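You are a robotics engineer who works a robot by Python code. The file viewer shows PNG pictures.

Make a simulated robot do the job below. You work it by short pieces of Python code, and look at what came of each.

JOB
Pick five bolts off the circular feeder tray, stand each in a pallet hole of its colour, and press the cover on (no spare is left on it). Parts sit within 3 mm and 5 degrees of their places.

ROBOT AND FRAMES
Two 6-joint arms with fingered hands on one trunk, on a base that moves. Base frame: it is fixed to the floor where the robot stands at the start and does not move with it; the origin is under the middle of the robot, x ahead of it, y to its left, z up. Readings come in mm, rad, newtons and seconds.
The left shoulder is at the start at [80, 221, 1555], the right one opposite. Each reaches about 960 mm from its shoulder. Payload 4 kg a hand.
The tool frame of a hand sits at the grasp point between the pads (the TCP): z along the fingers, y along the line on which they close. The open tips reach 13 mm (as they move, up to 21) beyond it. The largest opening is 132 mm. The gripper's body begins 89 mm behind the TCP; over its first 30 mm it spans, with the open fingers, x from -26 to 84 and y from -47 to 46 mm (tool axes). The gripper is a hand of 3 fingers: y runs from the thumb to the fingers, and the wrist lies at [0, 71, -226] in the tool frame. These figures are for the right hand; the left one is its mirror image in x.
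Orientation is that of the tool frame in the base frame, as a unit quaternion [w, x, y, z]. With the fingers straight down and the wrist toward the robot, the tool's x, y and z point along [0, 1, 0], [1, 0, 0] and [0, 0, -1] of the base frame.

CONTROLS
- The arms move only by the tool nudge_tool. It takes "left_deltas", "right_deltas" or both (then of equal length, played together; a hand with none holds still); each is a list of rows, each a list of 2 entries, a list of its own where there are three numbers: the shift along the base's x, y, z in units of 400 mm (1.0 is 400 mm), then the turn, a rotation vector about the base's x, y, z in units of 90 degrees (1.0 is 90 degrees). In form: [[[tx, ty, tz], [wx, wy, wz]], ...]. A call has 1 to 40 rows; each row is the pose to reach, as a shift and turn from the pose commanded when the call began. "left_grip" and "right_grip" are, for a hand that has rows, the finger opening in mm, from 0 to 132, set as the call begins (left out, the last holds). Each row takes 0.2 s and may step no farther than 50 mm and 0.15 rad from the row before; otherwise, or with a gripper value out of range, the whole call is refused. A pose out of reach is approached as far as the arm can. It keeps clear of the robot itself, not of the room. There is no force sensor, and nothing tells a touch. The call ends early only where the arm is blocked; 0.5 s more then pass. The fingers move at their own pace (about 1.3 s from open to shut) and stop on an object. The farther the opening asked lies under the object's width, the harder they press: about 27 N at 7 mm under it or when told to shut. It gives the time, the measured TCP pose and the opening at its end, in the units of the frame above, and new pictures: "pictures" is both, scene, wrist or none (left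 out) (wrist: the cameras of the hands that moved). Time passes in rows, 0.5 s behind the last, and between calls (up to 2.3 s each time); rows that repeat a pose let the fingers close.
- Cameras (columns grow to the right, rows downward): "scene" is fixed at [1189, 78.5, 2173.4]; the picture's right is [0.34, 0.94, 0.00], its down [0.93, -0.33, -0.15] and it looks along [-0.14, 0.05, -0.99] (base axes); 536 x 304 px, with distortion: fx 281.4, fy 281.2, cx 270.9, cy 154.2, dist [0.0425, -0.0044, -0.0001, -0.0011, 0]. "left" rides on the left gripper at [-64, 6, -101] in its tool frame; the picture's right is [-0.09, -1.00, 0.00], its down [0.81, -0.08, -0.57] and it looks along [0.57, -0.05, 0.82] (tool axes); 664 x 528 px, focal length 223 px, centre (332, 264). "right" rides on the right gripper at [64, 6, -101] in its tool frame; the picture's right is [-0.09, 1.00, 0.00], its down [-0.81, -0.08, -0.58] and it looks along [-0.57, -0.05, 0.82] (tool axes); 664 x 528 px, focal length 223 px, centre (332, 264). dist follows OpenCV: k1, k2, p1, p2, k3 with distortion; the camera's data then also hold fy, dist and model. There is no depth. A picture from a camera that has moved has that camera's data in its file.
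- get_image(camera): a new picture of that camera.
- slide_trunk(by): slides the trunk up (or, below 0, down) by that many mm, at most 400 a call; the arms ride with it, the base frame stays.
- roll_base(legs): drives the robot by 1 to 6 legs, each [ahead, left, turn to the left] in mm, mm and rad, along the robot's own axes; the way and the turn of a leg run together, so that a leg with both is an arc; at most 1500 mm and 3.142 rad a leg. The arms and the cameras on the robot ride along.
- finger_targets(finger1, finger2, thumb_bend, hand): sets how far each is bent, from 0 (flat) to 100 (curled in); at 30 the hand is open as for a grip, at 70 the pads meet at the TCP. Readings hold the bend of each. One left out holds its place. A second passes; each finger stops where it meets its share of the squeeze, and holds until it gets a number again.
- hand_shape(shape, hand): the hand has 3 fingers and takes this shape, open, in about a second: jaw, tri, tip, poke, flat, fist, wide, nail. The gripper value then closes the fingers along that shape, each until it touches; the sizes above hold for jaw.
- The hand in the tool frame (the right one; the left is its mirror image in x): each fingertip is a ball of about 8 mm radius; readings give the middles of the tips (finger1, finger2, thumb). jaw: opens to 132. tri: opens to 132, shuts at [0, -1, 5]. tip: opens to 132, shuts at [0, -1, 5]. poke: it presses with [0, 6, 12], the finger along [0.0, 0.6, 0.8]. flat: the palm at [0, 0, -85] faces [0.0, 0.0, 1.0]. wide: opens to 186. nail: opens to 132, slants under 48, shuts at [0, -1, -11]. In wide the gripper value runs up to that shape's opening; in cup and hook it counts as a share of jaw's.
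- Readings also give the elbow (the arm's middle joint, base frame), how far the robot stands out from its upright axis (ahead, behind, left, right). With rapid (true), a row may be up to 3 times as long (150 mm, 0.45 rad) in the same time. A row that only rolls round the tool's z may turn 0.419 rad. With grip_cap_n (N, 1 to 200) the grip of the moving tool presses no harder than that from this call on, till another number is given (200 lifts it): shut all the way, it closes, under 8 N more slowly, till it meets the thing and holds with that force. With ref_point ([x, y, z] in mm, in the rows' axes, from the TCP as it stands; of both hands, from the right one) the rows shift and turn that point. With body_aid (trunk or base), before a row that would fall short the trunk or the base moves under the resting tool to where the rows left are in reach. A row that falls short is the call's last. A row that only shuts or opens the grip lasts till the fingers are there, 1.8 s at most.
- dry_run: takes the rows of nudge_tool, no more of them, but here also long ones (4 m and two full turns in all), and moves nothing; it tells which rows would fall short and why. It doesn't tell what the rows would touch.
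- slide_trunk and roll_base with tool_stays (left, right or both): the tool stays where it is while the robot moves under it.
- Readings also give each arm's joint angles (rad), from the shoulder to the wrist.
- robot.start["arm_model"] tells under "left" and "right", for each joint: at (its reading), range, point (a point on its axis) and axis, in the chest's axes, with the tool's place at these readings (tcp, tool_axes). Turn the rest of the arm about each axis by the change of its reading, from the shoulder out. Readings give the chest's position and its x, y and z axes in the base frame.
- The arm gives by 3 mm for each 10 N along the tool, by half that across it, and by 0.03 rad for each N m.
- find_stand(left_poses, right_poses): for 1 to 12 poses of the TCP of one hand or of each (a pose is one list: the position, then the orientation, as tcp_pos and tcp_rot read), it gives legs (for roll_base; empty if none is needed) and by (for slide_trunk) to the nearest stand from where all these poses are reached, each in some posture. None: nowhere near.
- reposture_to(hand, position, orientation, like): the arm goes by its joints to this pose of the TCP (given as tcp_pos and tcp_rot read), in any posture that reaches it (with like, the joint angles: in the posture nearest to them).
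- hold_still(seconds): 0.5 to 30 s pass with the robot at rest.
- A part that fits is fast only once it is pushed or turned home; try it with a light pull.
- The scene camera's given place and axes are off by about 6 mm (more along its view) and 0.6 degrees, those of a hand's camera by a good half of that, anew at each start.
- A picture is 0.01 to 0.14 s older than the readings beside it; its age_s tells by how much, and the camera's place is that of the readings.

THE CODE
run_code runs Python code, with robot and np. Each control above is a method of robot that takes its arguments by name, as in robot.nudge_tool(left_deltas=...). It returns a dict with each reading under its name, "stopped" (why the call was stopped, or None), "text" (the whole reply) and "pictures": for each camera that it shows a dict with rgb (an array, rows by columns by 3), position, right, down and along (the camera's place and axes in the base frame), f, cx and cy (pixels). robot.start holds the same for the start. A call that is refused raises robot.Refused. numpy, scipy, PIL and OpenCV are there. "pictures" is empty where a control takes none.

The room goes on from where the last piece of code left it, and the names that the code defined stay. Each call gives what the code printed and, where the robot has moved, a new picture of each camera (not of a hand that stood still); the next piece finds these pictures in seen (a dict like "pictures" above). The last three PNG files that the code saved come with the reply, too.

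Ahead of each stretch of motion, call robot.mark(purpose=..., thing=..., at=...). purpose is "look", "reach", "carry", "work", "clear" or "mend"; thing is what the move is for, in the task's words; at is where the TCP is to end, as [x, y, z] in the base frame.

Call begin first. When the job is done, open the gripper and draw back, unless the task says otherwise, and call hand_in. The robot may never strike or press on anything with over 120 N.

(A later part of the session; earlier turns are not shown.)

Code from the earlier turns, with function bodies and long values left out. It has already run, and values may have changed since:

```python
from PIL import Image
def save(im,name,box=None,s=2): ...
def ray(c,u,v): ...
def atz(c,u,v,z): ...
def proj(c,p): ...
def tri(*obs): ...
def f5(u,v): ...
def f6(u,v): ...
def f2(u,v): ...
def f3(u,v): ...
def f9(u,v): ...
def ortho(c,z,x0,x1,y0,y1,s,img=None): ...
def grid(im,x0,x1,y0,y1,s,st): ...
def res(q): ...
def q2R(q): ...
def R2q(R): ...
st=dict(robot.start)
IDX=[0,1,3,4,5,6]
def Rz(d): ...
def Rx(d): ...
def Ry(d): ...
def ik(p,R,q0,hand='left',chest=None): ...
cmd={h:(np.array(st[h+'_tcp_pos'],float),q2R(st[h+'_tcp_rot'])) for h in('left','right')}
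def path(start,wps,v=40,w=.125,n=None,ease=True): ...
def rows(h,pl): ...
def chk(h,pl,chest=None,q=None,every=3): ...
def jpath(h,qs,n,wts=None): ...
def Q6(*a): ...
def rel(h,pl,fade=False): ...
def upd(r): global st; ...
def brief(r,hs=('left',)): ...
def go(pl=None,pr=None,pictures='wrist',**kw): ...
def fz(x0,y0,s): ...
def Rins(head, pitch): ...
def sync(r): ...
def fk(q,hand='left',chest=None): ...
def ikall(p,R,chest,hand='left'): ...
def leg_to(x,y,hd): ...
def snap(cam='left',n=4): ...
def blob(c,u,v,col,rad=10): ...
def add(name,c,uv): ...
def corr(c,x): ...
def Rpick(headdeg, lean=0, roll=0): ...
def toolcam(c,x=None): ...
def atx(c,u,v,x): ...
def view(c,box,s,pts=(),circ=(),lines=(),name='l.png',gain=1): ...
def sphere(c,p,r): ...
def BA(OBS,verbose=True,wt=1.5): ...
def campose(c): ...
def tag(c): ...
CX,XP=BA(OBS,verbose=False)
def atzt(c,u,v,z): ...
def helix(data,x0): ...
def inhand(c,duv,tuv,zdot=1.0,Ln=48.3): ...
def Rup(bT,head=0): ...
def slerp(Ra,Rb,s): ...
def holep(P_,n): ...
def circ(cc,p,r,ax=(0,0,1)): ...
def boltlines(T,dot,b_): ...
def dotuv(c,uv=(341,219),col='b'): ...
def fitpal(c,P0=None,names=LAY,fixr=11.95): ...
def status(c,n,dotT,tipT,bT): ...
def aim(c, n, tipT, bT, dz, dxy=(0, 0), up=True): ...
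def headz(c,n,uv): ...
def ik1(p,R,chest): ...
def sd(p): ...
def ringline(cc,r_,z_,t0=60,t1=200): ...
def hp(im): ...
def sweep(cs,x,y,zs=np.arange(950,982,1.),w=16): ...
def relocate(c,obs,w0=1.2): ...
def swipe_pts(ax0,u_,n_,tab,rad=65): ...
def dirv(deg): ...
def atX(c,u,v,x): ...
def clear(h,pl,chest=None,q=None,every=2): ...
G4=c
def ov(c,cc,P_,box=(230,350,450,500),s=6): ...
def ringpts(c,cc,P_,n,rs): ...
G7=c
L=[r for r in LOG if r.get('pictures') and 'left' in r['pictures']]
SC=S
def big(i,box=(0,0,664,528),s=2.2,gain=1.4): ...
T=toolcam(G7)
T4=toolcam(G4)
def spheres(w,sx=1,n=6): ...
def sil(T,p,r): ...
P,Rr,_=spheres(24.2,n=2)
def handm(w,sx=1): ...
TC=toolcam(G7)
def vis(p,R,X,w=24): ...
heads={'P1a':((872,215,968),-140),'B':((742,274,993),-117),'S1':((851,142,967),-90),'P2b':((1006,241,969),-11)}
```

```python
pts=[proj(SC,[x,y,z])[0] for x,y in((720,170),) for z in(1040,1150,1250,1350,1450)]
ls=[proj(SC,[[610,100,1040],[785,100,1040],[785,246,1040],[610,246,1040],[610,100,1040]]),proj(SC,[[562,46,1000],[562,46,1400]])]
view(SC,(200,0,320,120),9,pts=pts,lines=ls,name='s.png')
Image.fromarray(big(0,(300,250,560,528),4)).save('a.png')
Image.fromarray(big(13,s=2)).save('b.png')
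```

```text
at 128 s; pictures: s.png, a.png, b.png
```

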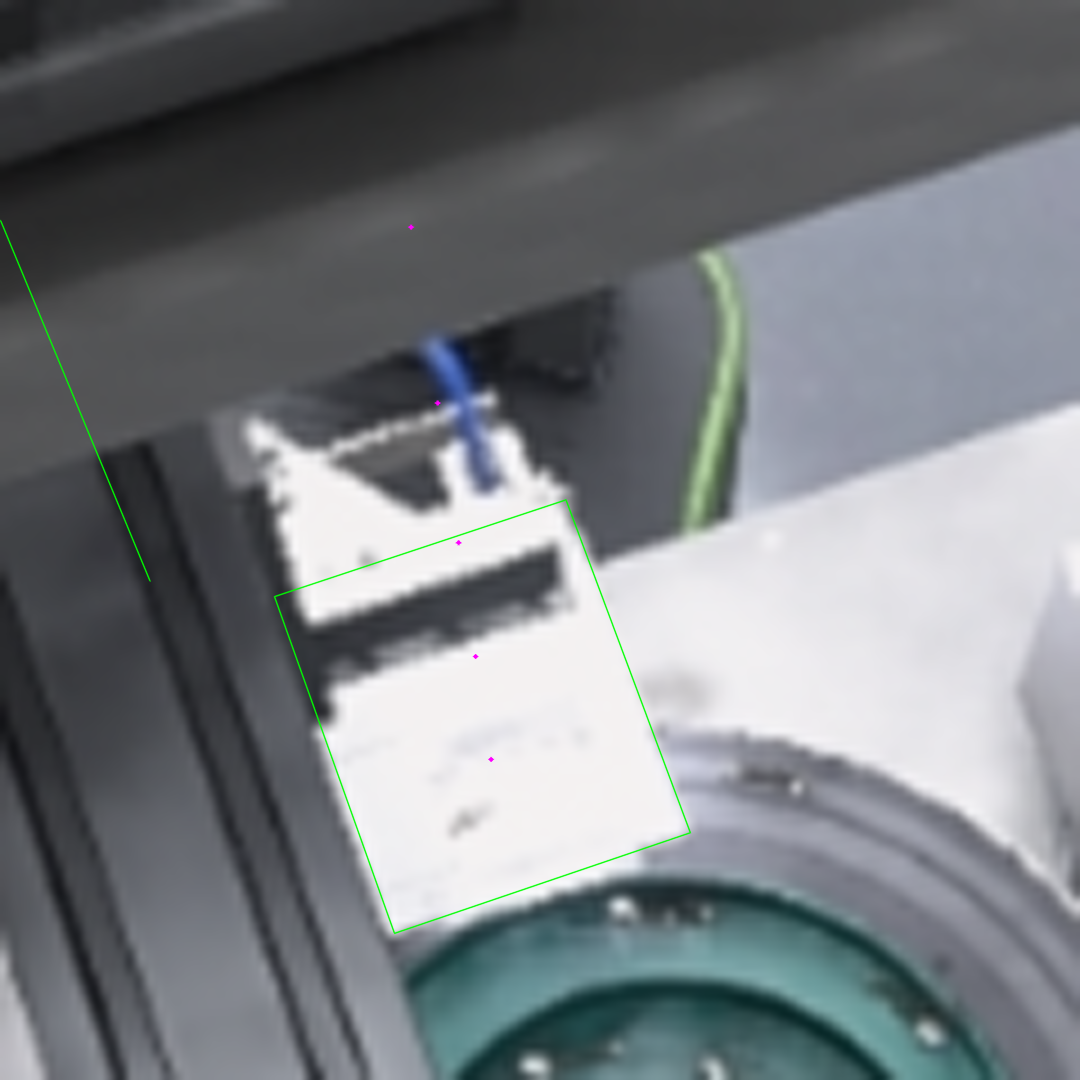

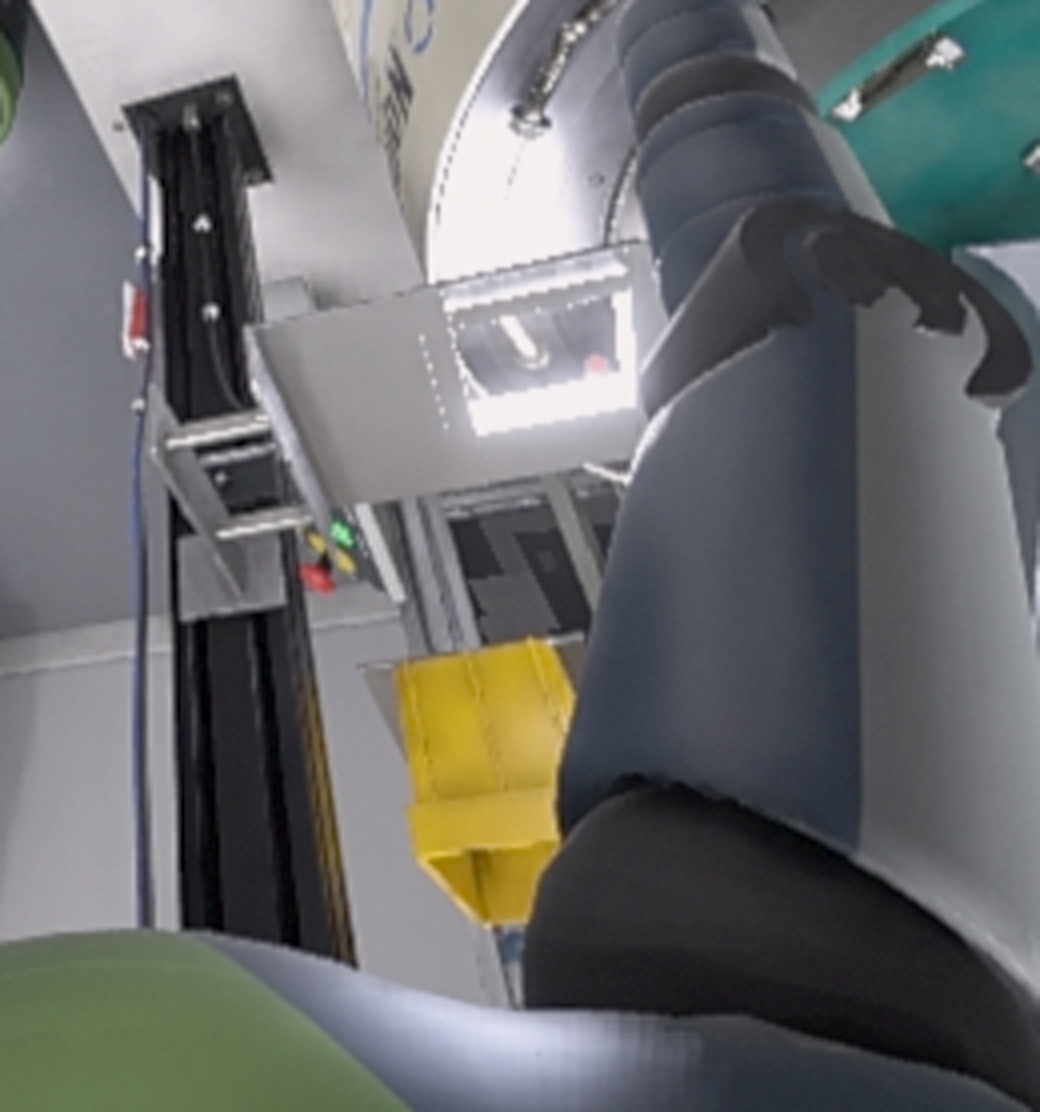

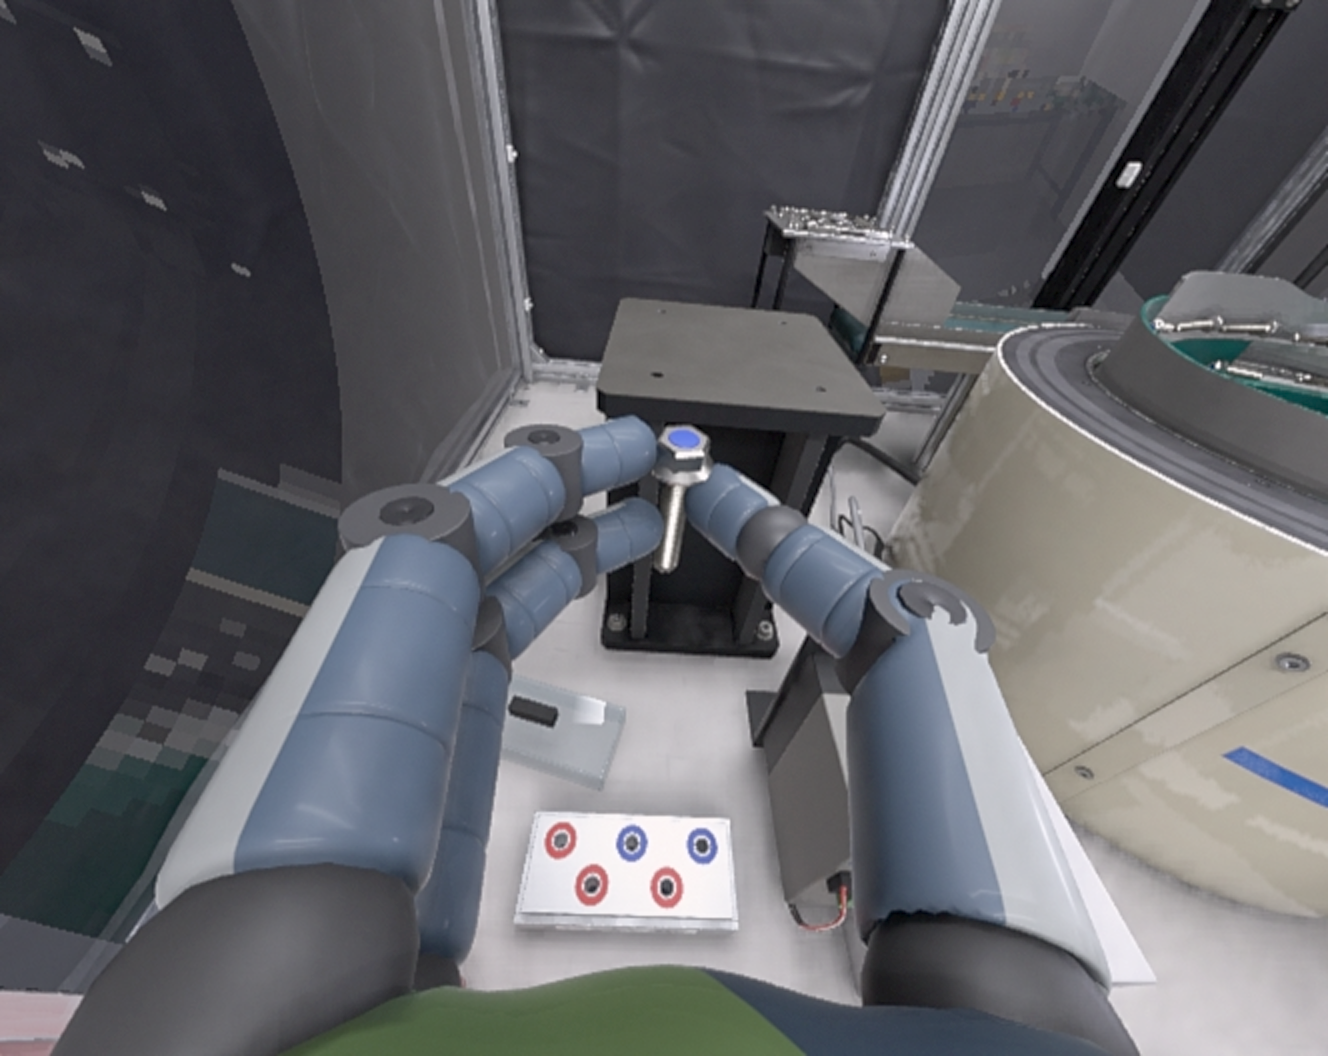

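```python
q0=np.array(st['left_joint angles'])
def ikw(wl,q,h='left',chest=None):
    out=[]
    for p,R in wl:
        q,e=ik(np.array(p,float),R,q,h,chest);print(np.round(p),q[IDX].round(2),round(e,1));out.append(q)
    return out
qs=ikw([((665,680,880),Rins(8,12)),((705,570,1010),Rins(12,20)),((750,390,1115),Rins(3,27)),((775,240,1155),Rins(-5,30))],q0)
pl,Q=jpath('left',[q0]+qs,17,wts=[1.2,1.8,2.1,1.6]);pl=rel('left',pl,fade=True)
q=clear('left',pl,every=1)
print(robot.dry_run(left_deltas=rows('left',pl))['text'][:600])
for n,(X,f) in heads.items():
    uv,D,m,d=vis(*pl[-1],X);print(n,uv,D,m,np.degrees(np.arcsin(d@np.r_[dirv(f)[:2]*.995,.096])).round())
```

```text
[665 680 880] [ 1.69 -0.09  1.71  1.41 -1.72  0.16] 0.0
[ 705  570 1010] [ 1.33 -0.22  2.31  1.21 -1.48  0.8 ] 0.0
[ 750  390 1115] [ 0.73  0.01  2.56  0.81 -1.54  1.45] 0.0
[ 775  240 1155] [ 0.3   0.25  2.47  0.56 -1.61  1.69] 0.0
left step load 0.9168441845710054
0 [649. 692. 778.] [ 1.75  0.15  1.14  1.2  -1.94 -0.36] 0.0 arm 73 4 39 hand 71 0
1 [658. 693. 809.] [ 1.73  0.05  1.35  1.31 -1.85 -0.17] 0.0 arm 105 4 39 hand 56 0
2 [666. 686. 851.] [ 1.7  -0.04  1.57  1.39 -1.76  0.03] 0.0 arm 103 0 39 hand 38 0
3 [674. 675. 893.] [ 1.65 -0.1   1.77  1.4  -1.67  0.23] 0.0 arm 91 0 39 hand 27 0
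4 [684. 656. 931.] [ 1.58 -0.15  1.95  1.37 -1.6   0.4 ] 0.0 arm 92 0 39 hand 56 0
5 [694. 630. 965.] [ 1.5  -0.19  2.1   1.32 -1.53  0.55] 0.0 arm 105 0 39 hand 90 0
6 [703. 598. 993.] [ 1.4  -0.21  2.23  1.25 -1.49  0.69] 0.0 arm 128 0 39 hand 119 0
7 [ 711.  560. 1013.] [ 1.29 -0.21  2.32  1.18 -1.48  0.84] 0.0 arm 149 0 39 hand 138 0
8 [ 720.  523. 1034.] [ 1.18 -0.19  2.4   1.11 -1.49  1.  ] 0.0 arm 173 0 39 hand 139 18
9 [ 730.  487. 1058.] [ 1.06 -0.14  2.46  1.03 -1.5   1.14] 0.0 arm 177 2 39 hand 129 18
10 [ 739.  452. 1083.] [ 0.94 -0.09  2.51  0.94 -1.52  1.27] 0.0 arm 153 2 39 hand 130 18
11 [ 747.  415. 1105.] [ 0.81 -0.03  2.55  0.86 -1.53  1.39] 0.0 arm 132 2 39 hand 115 1
12 [ 755.  374. 1119.] [ 0.68  0.03  2.55  0.78 -1.55  1.49] 0.0 arm 113 2 39 hand 100 1
13 [ 762.  333. 1132.] [ 0.55  0.1   2.54  0.7  -1.57  1.57] 0.0 arm 100 9 39 hand 98 2
14 [ 768.  291. 1144.] [ 0.43  0.17  2.52  0.63 -1.59  1.64] 0.0 arm 91 9 23 hand 103 9
15 [ 773.  257. 1152.] [ 0.34  0.22  2.49  0.58 -1.6   1.68] 0.0 arm 69 9 22 hand 112 9
16 [ 775.  240. 1155.] [ 0.3   0.25  2.47  0.56 -1.61  1.69] 0.0 arm 58 9 22 hand 116 2
left hand would fall short: row 12, 13, 14, 15 (row 12: joint 3 at its end (1 is at the shoulder); short by 8.0 mm and 0.0 rad; another posture of the arm reaches the last pose; with body_aid the robot looks for a place from which the rows are in reach)
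left fingertips at the last pose, as now bent (base frame): [[771.0, 263.0, 1170.0], [758.0, 264.0, 1150.0], [760.0, 223.0, 1161.0]]
P1a [336. 252.] 329 11.9 21.0
B [290. 346.] 267 15.9 12.0
S1 [386. 265.] 337 -5.2 -14.0
P2b [317. 182.] 407 18.3 -39.0
at 128 s; pictures: scene
```

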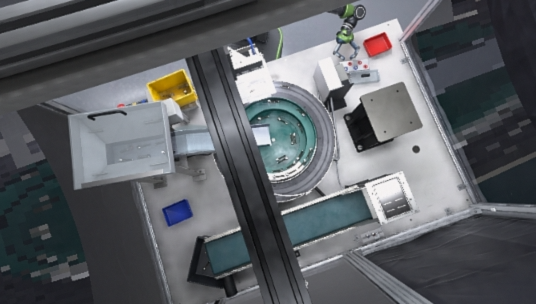

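```python
qs=ikw([((675,685,885),Rins(8,12)),((745,580,1010),Rins(12,20)),((795,400,1105),Rins(3,26)),((795,235,1145),Rins(-5,27))],q0)
pl,Q=jpath('left',[q0]+qs,17,wts=[1.2,1.8,2.1,1.6]);pl=rel('left',pl,fade=True)
q=clear('left',pl,every=3)
t=robot.dry_run(left_deltas=rows('left',pl))['text'];print(t[:300])
for n,(X,f) in heads.items():
    uv,D,m,d=vis(*pl[-1],X);print(n,uv,D,m,np.degrees(np.arcsin(d@np.r_[dirv(f)[:2]*.995,.096])).round())
if 'fall short' not in t:
    robot.mark(purpose='look',thing='red bolts in the feeder',at=[795,235,1145])
    r=go(pl=pl)
    c=tag(snap('left',16));H1=c;view(c,(182,120,502,400),4,name='l.png',gain=1.3)
```

```text
[675 685 885] [ 1.67 -0.07  1.7   1.41 -1.7   0.18] 0.0
[ 745  580 1010] [ 1.26 -0.12  2.22  1.17 -1.43  0.83] 0.0
[ 795  400 1105] [ 0.74  0.07  2.42  0.82 -1.48  1.38] 0.0
[ 795  235 1145] [ 0.29  0.22  2.41  0.55 -1.49  1.61] 0.0
left step load 0.9456635166540722
0 [650. 692. 779.] [ 1.75  0.15  1.14  1.21 -1.94 -0.36] 0.0 arm 74 4 39 hand 71 0
3 [686. 682. 898.] [ 1.63 -0.07  1.75  1.41 -1.66  0.25] 0.0 arm 89 0 39 hand 35 0
6 [739. 611. 996.] [ 1.34 -0.11  2.14  1.22 -1.44  0.72] 0.0 arm 119 0 39 hand 121 0
9 [ 774.  495. 1055.] [ 1.01 -0.05  2.34  1.   -1.45  1.13] 0.0 arm 171 18 39 hand 108 18
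12 [ 800.  375. 1110.] [ 0.66  0.1   2.41  0.78 -1.48  1.43] 0.0 arm 115 2 39 hand 92 1
15 [ 798.  252. 1140.] [ 0.34  0.21  2.41  0.58 -1.49  1.6 ] 0.0 arm 65 9 23 hand 105 1
16 [ 795.  235. 1145.] [ 0.29  0.22  2.41  0.55 -1.49  1.61] 0.0 arm 54 9 23 hand 109 1
every row is in reach
left fingertips at the last pose, as now bent (base frame): [[790.0, 258.0, 1160.0], [778.0, 259.0, 1139.0], [779.0, 218.0, 1150.0]]
P1a [333. 269.] 311 11.8 21.0
B [282. 374.] 254 12.5 12.0
S1 [386. 283.] 319 -5.2 -14.0
P2b [314. 196.] 387 12.8 -38.0
t 132.2 stopped None chest [116.0, 255.1, 1324.1] [112.8, 256.3, -0.545]
left [ 792.8  237.9 1146. ] err [-2.2  2.9  1. ] rot err deg [0.21 0.1  0.28] w 24.3 q [0.295, 0.208, 0.0, 2.445, 0.548, -1.513, 1.623] tips [[-12.3, 20.1, -9.6], [12.6, 19.9, -11.1], [-0.3, -21.0, -12.1]]
at 132 s; pictures: scene, left, l.png
```

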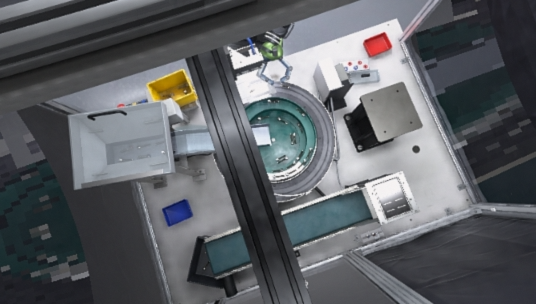

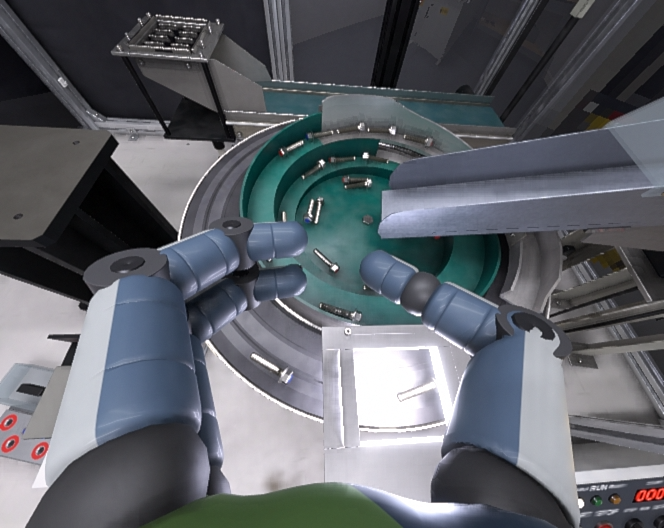

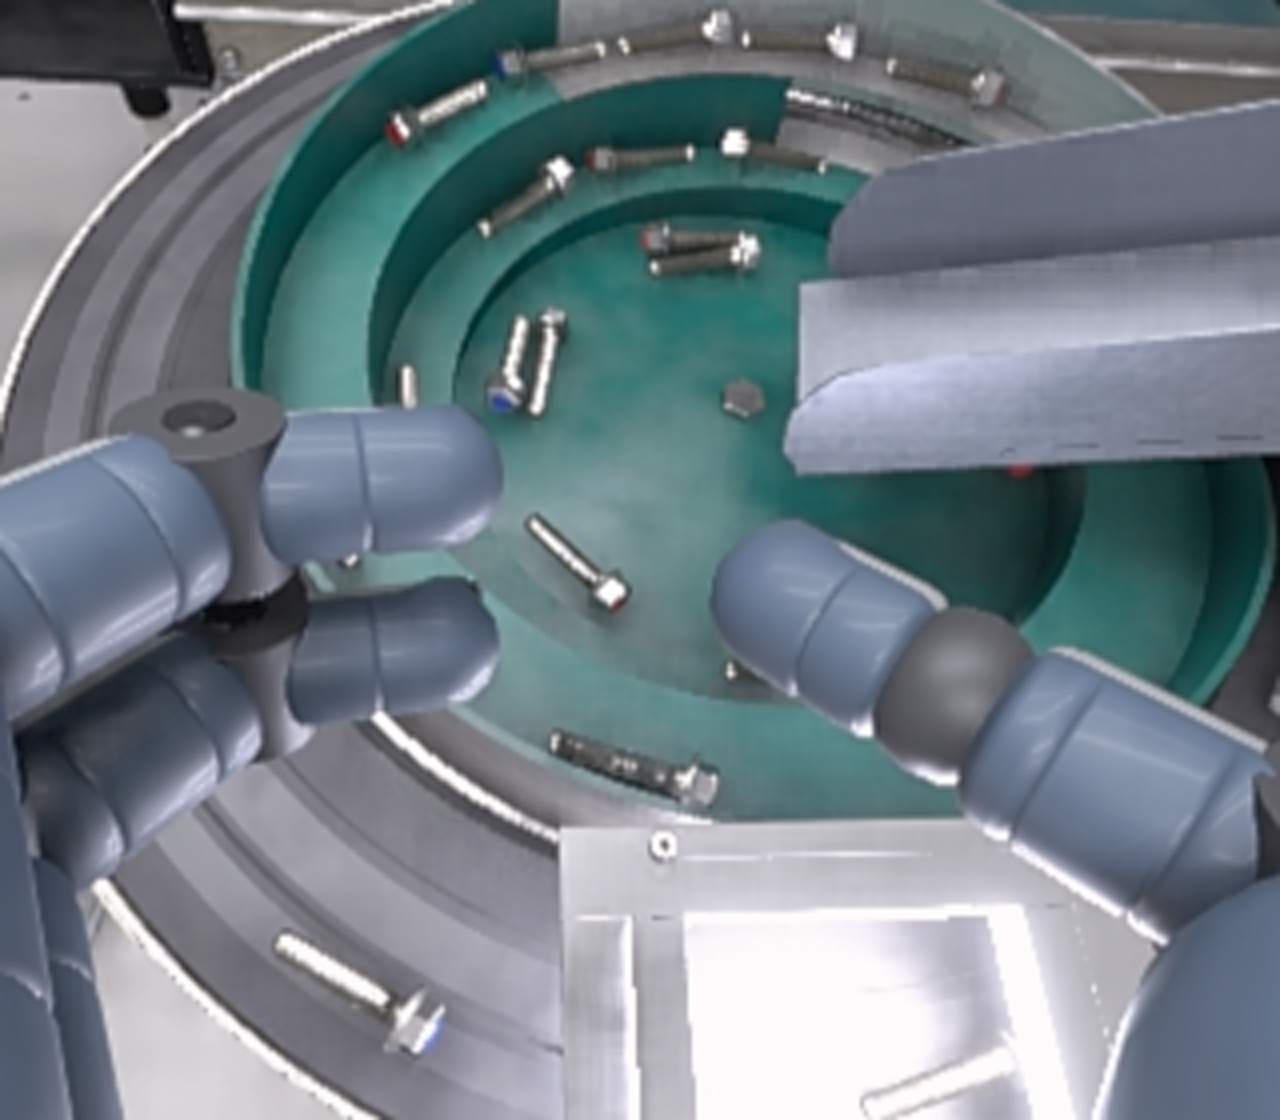

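```python
view(H1,(268,118,408,238),10,name='a.png',gain=1.5)
view(H1,(290,225,460,335),8,name='b.png',gain=1.5)
```

```text
at 132 s; pictures: a.png, b.png
```

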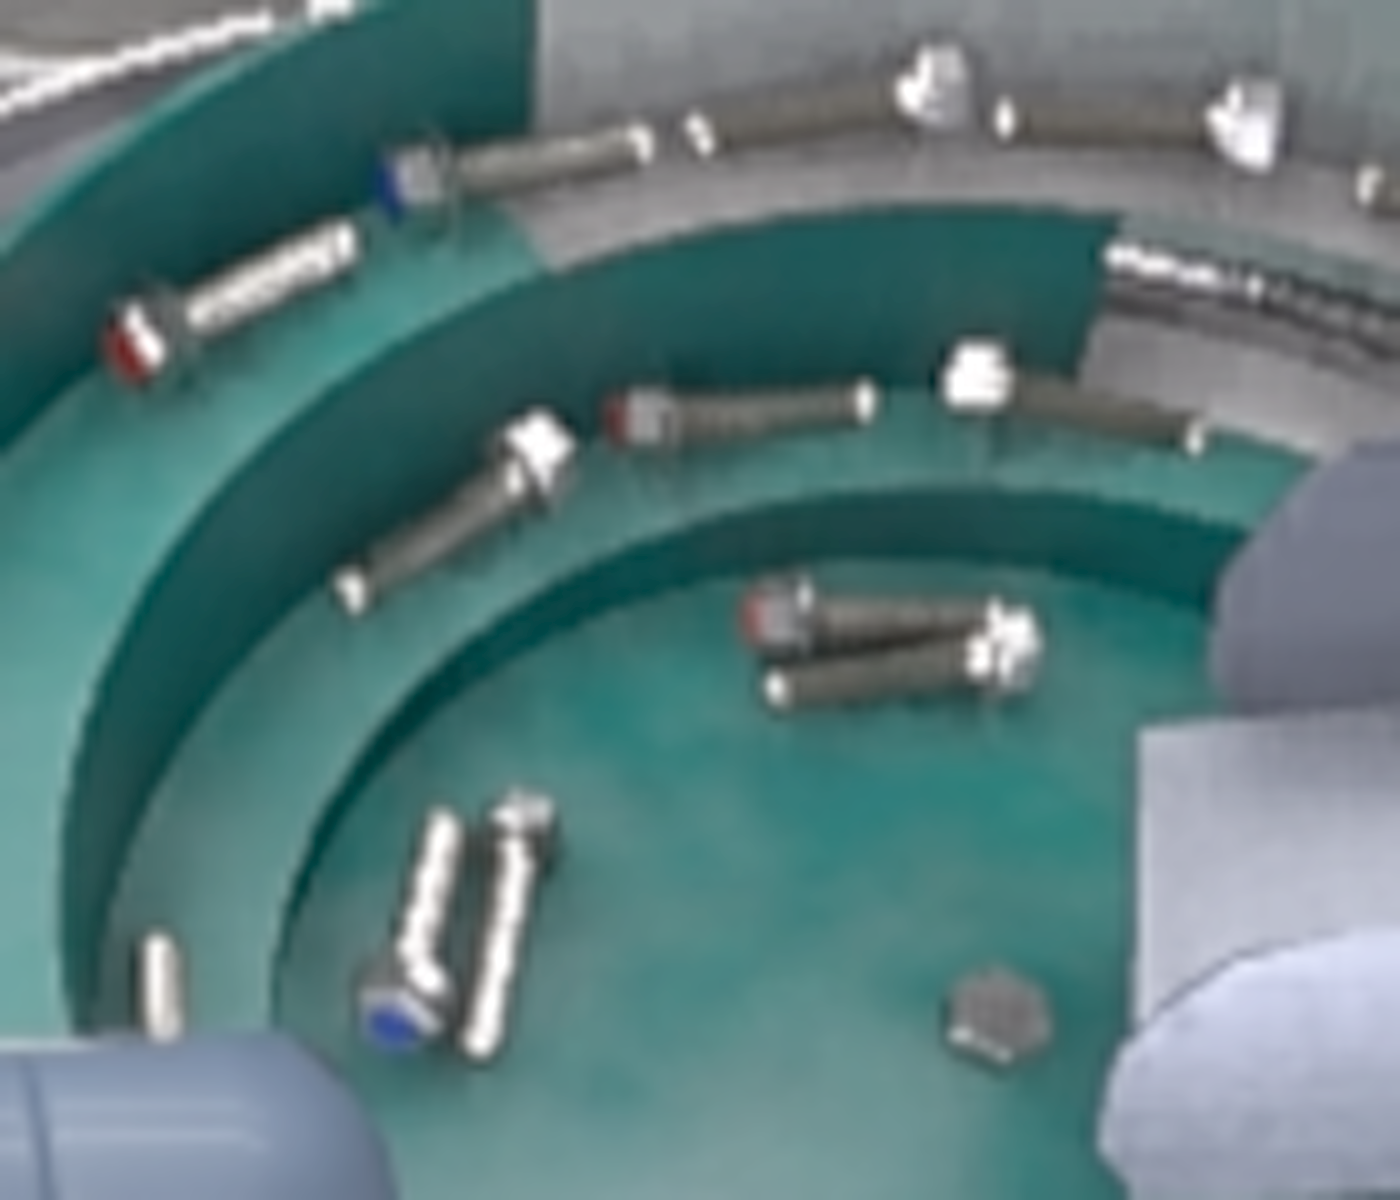

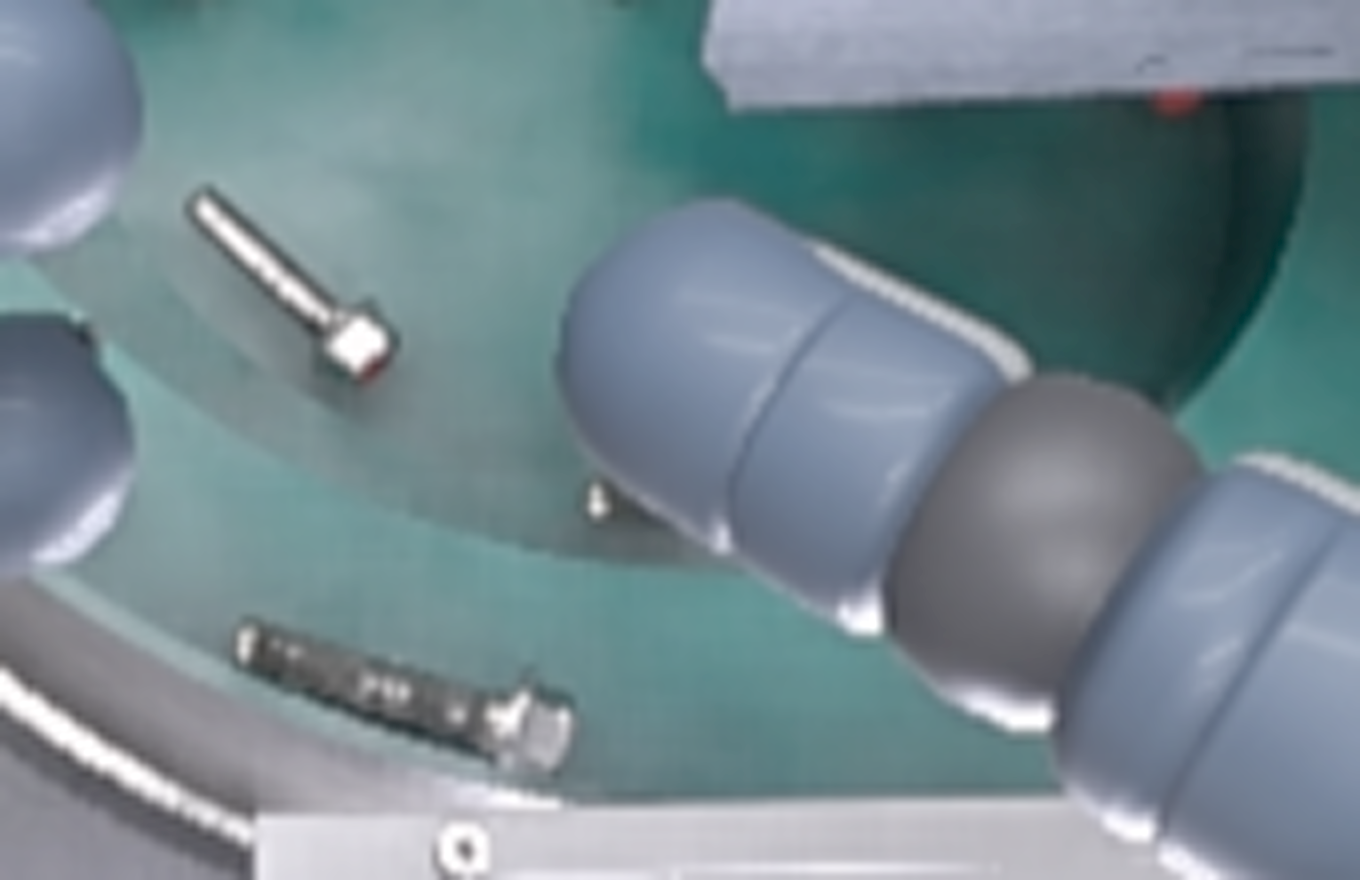

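```python
q0=np.array(st['left_joint angles'])
for hd_,ln,ro in [(2,-3,0),(2,-6,0),(8,-3,0),(17,-3,6)]:
    for z in (988,968):
        q,e=ik(np.array([993.,238,z]),Rpick(hd_,ln,ro),Q6(.3,1.0,.8,.5,-1.8,2.));print(hd_,ln,ro,z,q[IDX].round(2),round(e,1))
print(Rpick(0,-10,0).round(2),Rpick(0,0,10).round(2))
```

```text
2 -3 0 988 [ 0.41  1.09  0.67  0.68 -1.57  1.79] 0.0
2 -3 0 968 [ 0.41  1.08  0.63  0.68 -1.53  1.76] 0.0
2 -6 0 988 [ 0.4   1.03  0.79  0.67 -1.58  1.8 ] 0.0
2 -6 0 968 [ 0.4   1.01  0.76  0.67 -1.54  1.77] 0.0
8 -3 0 988 [ 0.4   1.05  0.75  0.65 -1.53  1.9 ] 0.0
8 -3 0 968 [ 0.4   1.04  0.71  0.65 -1.5   1.87] 0.0
17 -3 6 988 [ 0.43  0.96  0.91  0.71 -1.46  2.04] 0.0
17 -3 6 968 [ 0.43  0.94  0.87  0.71 -1.43  2.01] 0.0
[[-0.98  0.    0.17]
 [ 0.    1.   -0.  ]
 [-0.17  0.   -0.98]] [[-1.    0.   -0.  ]
 [ 0.    0.98 -0.17]
 [ 0.   -0.17 -0.98]]
at 132 s; pictures: none, as the robot has not moved
```

```python
for pos in ((912,210,960),(1020,185,960)):
  for cz in (1280,1324,1420,1500):
    s=''
    q=Q6(.3,1.0,.8,.5,-1.8,2.)
    for hd_ in range(60,-181,-15):
        q,e=ik(np.array(pos,float),Rpick(hd_,-3,0),q,'left',[115,255,cz,-31.2]);s+=' %d:%s'%(hd_,'%.2f'%-q[5] if e<1 else 'x%d'%e)
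    print(pos,cz,s)
    s='';q=Q6(.2,1.0,.8,0,-1.2,-2.8)
    for hd_ in range(75,241,15):
        q,e=ik(np.array(pos,float),Rpick(hd_,-3,0),q,'left',[115,255,cz,-31.2]);s+=' %d:%s'%(hd_,'%.2f'%-q[5] if e<1 else 'x%d'%e)
    print('    ',s)
```

```text
(912, 210, 960) 1280  60:1.48 45:1.52 30:1.59 15:1.68 0:1.79 -15:1.91 -30:x6 -45:x23 -60:x22 -75:x41 -90:x58 -105:x66 -120:x63 -135:x50 -150:x28 -165:x9 -180:x11
      75:x22 90:1.50 105:1.56 120:1.64 135:1.74 150:1.85 165:1.96 180:x11 195:x9 210:x28 225:x50 240:x63
(912, 210, 960) 1324  60:1.39 45:1.43 30:1.50 15:1.60 0:1.72 -15:1.84 -30:1.96 -45:x12 -60:x9 -75:x20 -90:x37 -105:x44 -120:x42 -135:x29 -150:x9 -165:x3 -180:1.99
      75:x20 90:1.41 105:1.47 120:1.56 135:1.67 150:1.78 165:1.89 180:1.99 195:x3 210:x9 225:x29 240:x42
(912, 210, 960) 1420  60:1.16 45:1.21 30:1.30 15:1.41 0:1.54 -15:1.66 -30:1.76 -45:1.82 -60:x6 -75:x14 -90:x20 -105:x23 -120:x24 -135:x22 -150:x18 -165:x11 -180:x2
      75:x13 90:1.19 105:1.26 120:1.36 135:1.48 150:1.59 165:1.68 180:x2 195:x11 210:x18 225:x22 240:x24
(912, 210, 960) 1500  60:0.93 45:0.99 30:1.10 15:1.22 0:1.34 -15:1.43 -30:x5 -45:x16 -60:x25 -75:x33 -90:x39 -105:x42 -120:x43 -135:x41 -150:x37 -165:x30 -180:x22
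      75:x8 90:0.97 105:1.06 120:1.16 135:1.27 150:1.28 165:x12 180:x22 195:x30 210:x37 225:x41 240:x43
(1020, 185, 960) 1280  60:1.13 45:1.17 30:1.23 15:1.22 0:x11 -15:x23 -30:x34 -45:x46 -60:x56 -75:x65 -90:x71 -105:x74 -120:x75 -135:x73 -150:x68 -165:x60 -180:x51
      75:x16 90:1.13 105:1.15 120:x5 135:x16 150:x28 165:x40 180:x51 195:x60 210:x68 225:x73 240:x75
(1020, 185, 960) 1324  60:1.03 45:1.07 30:1.11 15:x5 0:x16 -15:x27 -30:x39 -45:x50 -60:x60 -75:x69 -90:x75 -105:x78 -120:x79 -135:x77 -150:x72 -165:x65 -180:x55
      75:x13 90:1.02 105:0.98 120:x10 135:x21 150:x33 165:x45 180:x55 195:x65 210:x72 225:x77 240:x79
(1020, 185, 960) 1420  60:x5 45:x8 30:x14 15:x22 0:x32 -15:x44 -30:x55 -45:x66 -60:x76 -75:x83 -90:x89 -105:x93 -120:x93 -135:x91 -150:x87 -165:x80 -180:x71
      75:x7 90:x10 105:x17 120:x27 135:x38 150:x49 165:x60 180:x71 195:x80 210:x87 225:x91 240:x93
(1020, 185, 960) 1500  60:x28 45:x30 30:x36 15:x44 0:x54 -15:x65 -30:x75 -45:x86 -60:x95 -75:x102 -90:x108 -105:x111 -120:x111 -135:x109 -150:x105 -165:x99 -180:x90
      75:x29 90:x33 105:x40 120:x49 135:x59 150:x70 165:x80 180:x90 195:x99 210:x105 225:x109 240:x111
at 132 s; pictures: none, as the robot has not moved
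```

```python
bias=np.array([-2.5,2.7,.5])
Rh=Rpick(2,-3,0);ph=np.array([993.,238,990])-bias
Ra=cmd['left'][1]
pl=path(cmd['left'],[([900,236,1105],slerp(Ra,Rh,.5)),([975,235,1045],slerp(Ra,Rh,.92)),(ph,Rh)],v=36,w=.12)
print(len(pl));q=clear('left',pl,every=2)
t=robot.dry_run(left_deltas=rows('left',pl))['text'];print(t[:100])
if 'fall short' not in t:
    robot.mark(purpose='reach',thing='red bolt',at=[993,238,990])
    r=go(pl=pl,left_grip=16,grip_cap_n=15)
    c=tag(snap('left',8));H2=c;view(c,(0,0,664,528),2.2,name='l.png',gain=1.4)
```

```text
12
0 [ 805.  235. 1143.] [ 0.3   0.26  2.37  0.56 -1.53  1.65] 0.0 arm 54 9 22 hand 110 1
2 [ 847.  236. 1130.] [ 0.33  0.44  2.17  0.59 -1.66  1.77] 0.0 arm 47 2 21 hand 108 1
4 [ 891.  236. 1110.] [ 0.36  0.6   1.9   0.62 -1.74  1.86] 0.0 arm 47 2 18 hand 110 19
6 [ 933.  236. 1086.] [ 0.38  0.77  1.56  0.65 -1.77  1.91] 0.0 arm 54 2 14 hand 99 19
8 [ 970.  235. 1052.] [ 0.39  0.95  1.12  0.67 -1.73  1.91] 0.0 arm 73 2 9 hand 81 19
10 [ 992.  235. 1002.] [ 0.4   1.07  0.74  0.68 -1.6   1.82] 0.0 arm 98 2 9 hand 42 19
11 [995. 235. 990.] [ 0.4   1.11  0.64  0.68 -1.56  1.79] 0.0 arm 98 19 39 hand 32 19
every row is in reach
left fingertips at the last pose, as now bent (base frame): [[1003.0, 258.0, 1
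t 135.8 stopped None chest [117.6, 253.5, 1325.0] [112.8, 256.3, -0.545]
left [992.  238.7 988.3] err [-3.5  3.4 -1.2] rot err deg [ 0.06 -0.21  0.18] w 15.9 q [0.408, 1.04, 0.0, 0.782, 0.677, -1.609, 1.826] tips [[-12.0, 15.1, -11.9], [11.5, 16.5, -11.1], [-0.5, -17.5, -12.4]]
at 136 s; pictures: scene, left, l.png
```

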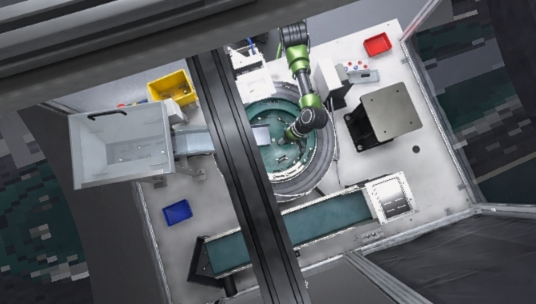

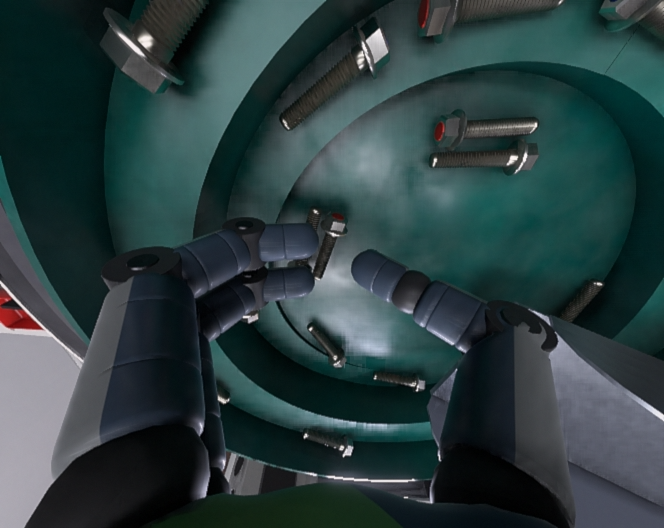

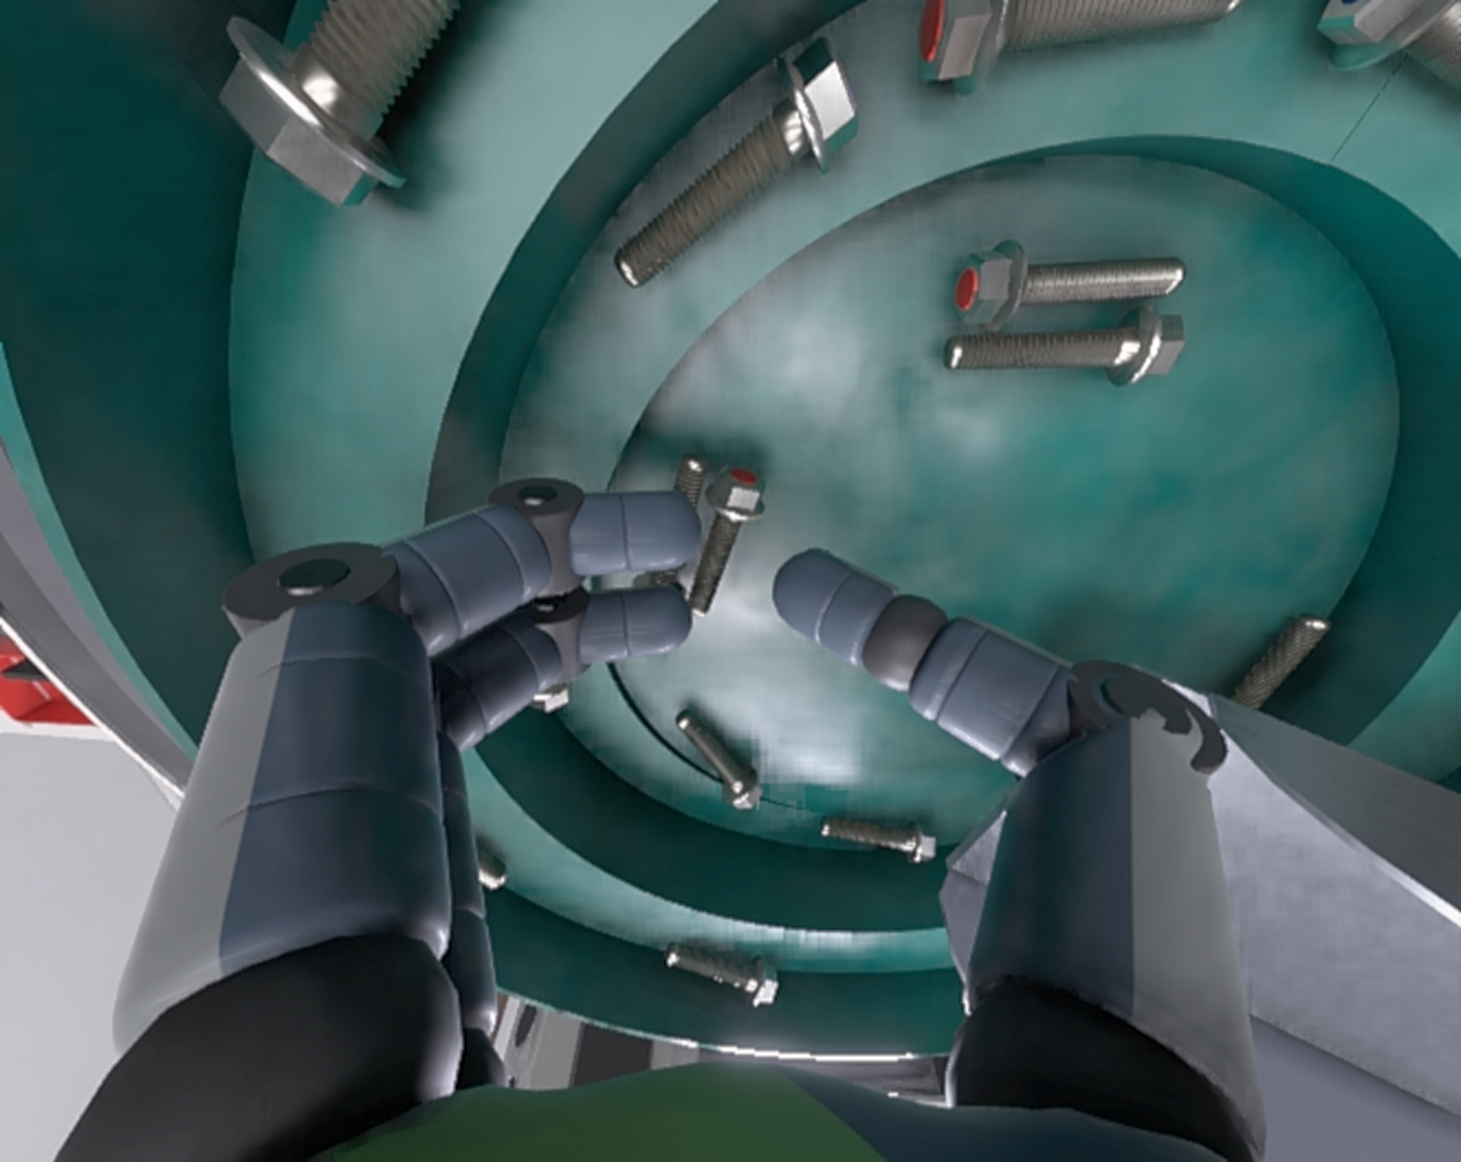

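```python
V={'H2':H2,'17':tag(dict(L[17]['pictures']['left'])),'23':tag(dict(L[23]['pictures']['left'])),'H1':H1}
BO={'P2b':[(1006,241,969),(961,250,964)],'P2a':[(960,258.8,968.6),(1007,253,963)],'P3a':[(1053,196.5,969.5),(1057,148,964)],'P3b':[(1044,148,970),(1040,196,965)],'P1a':[(872,215,968),(908.2,245.5,964.2)]}
BO={k:np.array(v,float) for k,v in BO.items()}
def blines(cc,b):
    u=b[1]-b[0];u/=np.linalg.norm(u);return boltlines(cc,b[0],u)
def crop(c,cc,names,s=8,half=(62,48)):
    m=proj(cc,np.mean([BO[n].mean(0) for n in names],0))[0].round().astype(int)
    m=np.clip(m,half,[664-half[0],528-half[1]]);box=(m[0]-half[0],m[1]-half[1],m[0]+half[0],m[1]+half[1])
    ls=sum([blines(cc,BO[n]) for n in names],[])
    return view(c,box,s,lines=ls,name=None,gain=1.6),box
for k,c in V.items(): c['cc']=corr(c,CX)
ims=[]
for names in (['P2a','P2b'],['P3a','P3b']):
    row=[]
    for k in ('H2','17','23'):
        im,box=crop(V[k],V[k]['cc'],names,5,(66,60));row.append(im);print(names,k,box)
    ims.append(np.hstack(row))
Image.fromarray(np.vstack(ims)).save('a.png')
```

```text
['P2a', 'P2b'] H2 (np.int64(242), np.int64(184), np.int64(374), np.int64(304))
['P2a', 'P2b'] 17 (np.int64(365), np.int64(0), np.int64(497), np.int64(120))
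['P2a', 'P2b'] 23 (np.int64(307), np.int64(17), np.int64(439), np.int64(137))
['P3a', 'P3b'] H2 (np.int64(409), np.int64(88), np.int64(541), np.int64(208))
['P3a', 'P3b'] 17 (np.int64(532), np.int64(12), np.int64(664), np.int64(132))
['P3a', 'P3b'] 23 (np.int64(473), np.int64(66), np.int64(605), np.int64(186))
at 136 s; pictures: a.png
```

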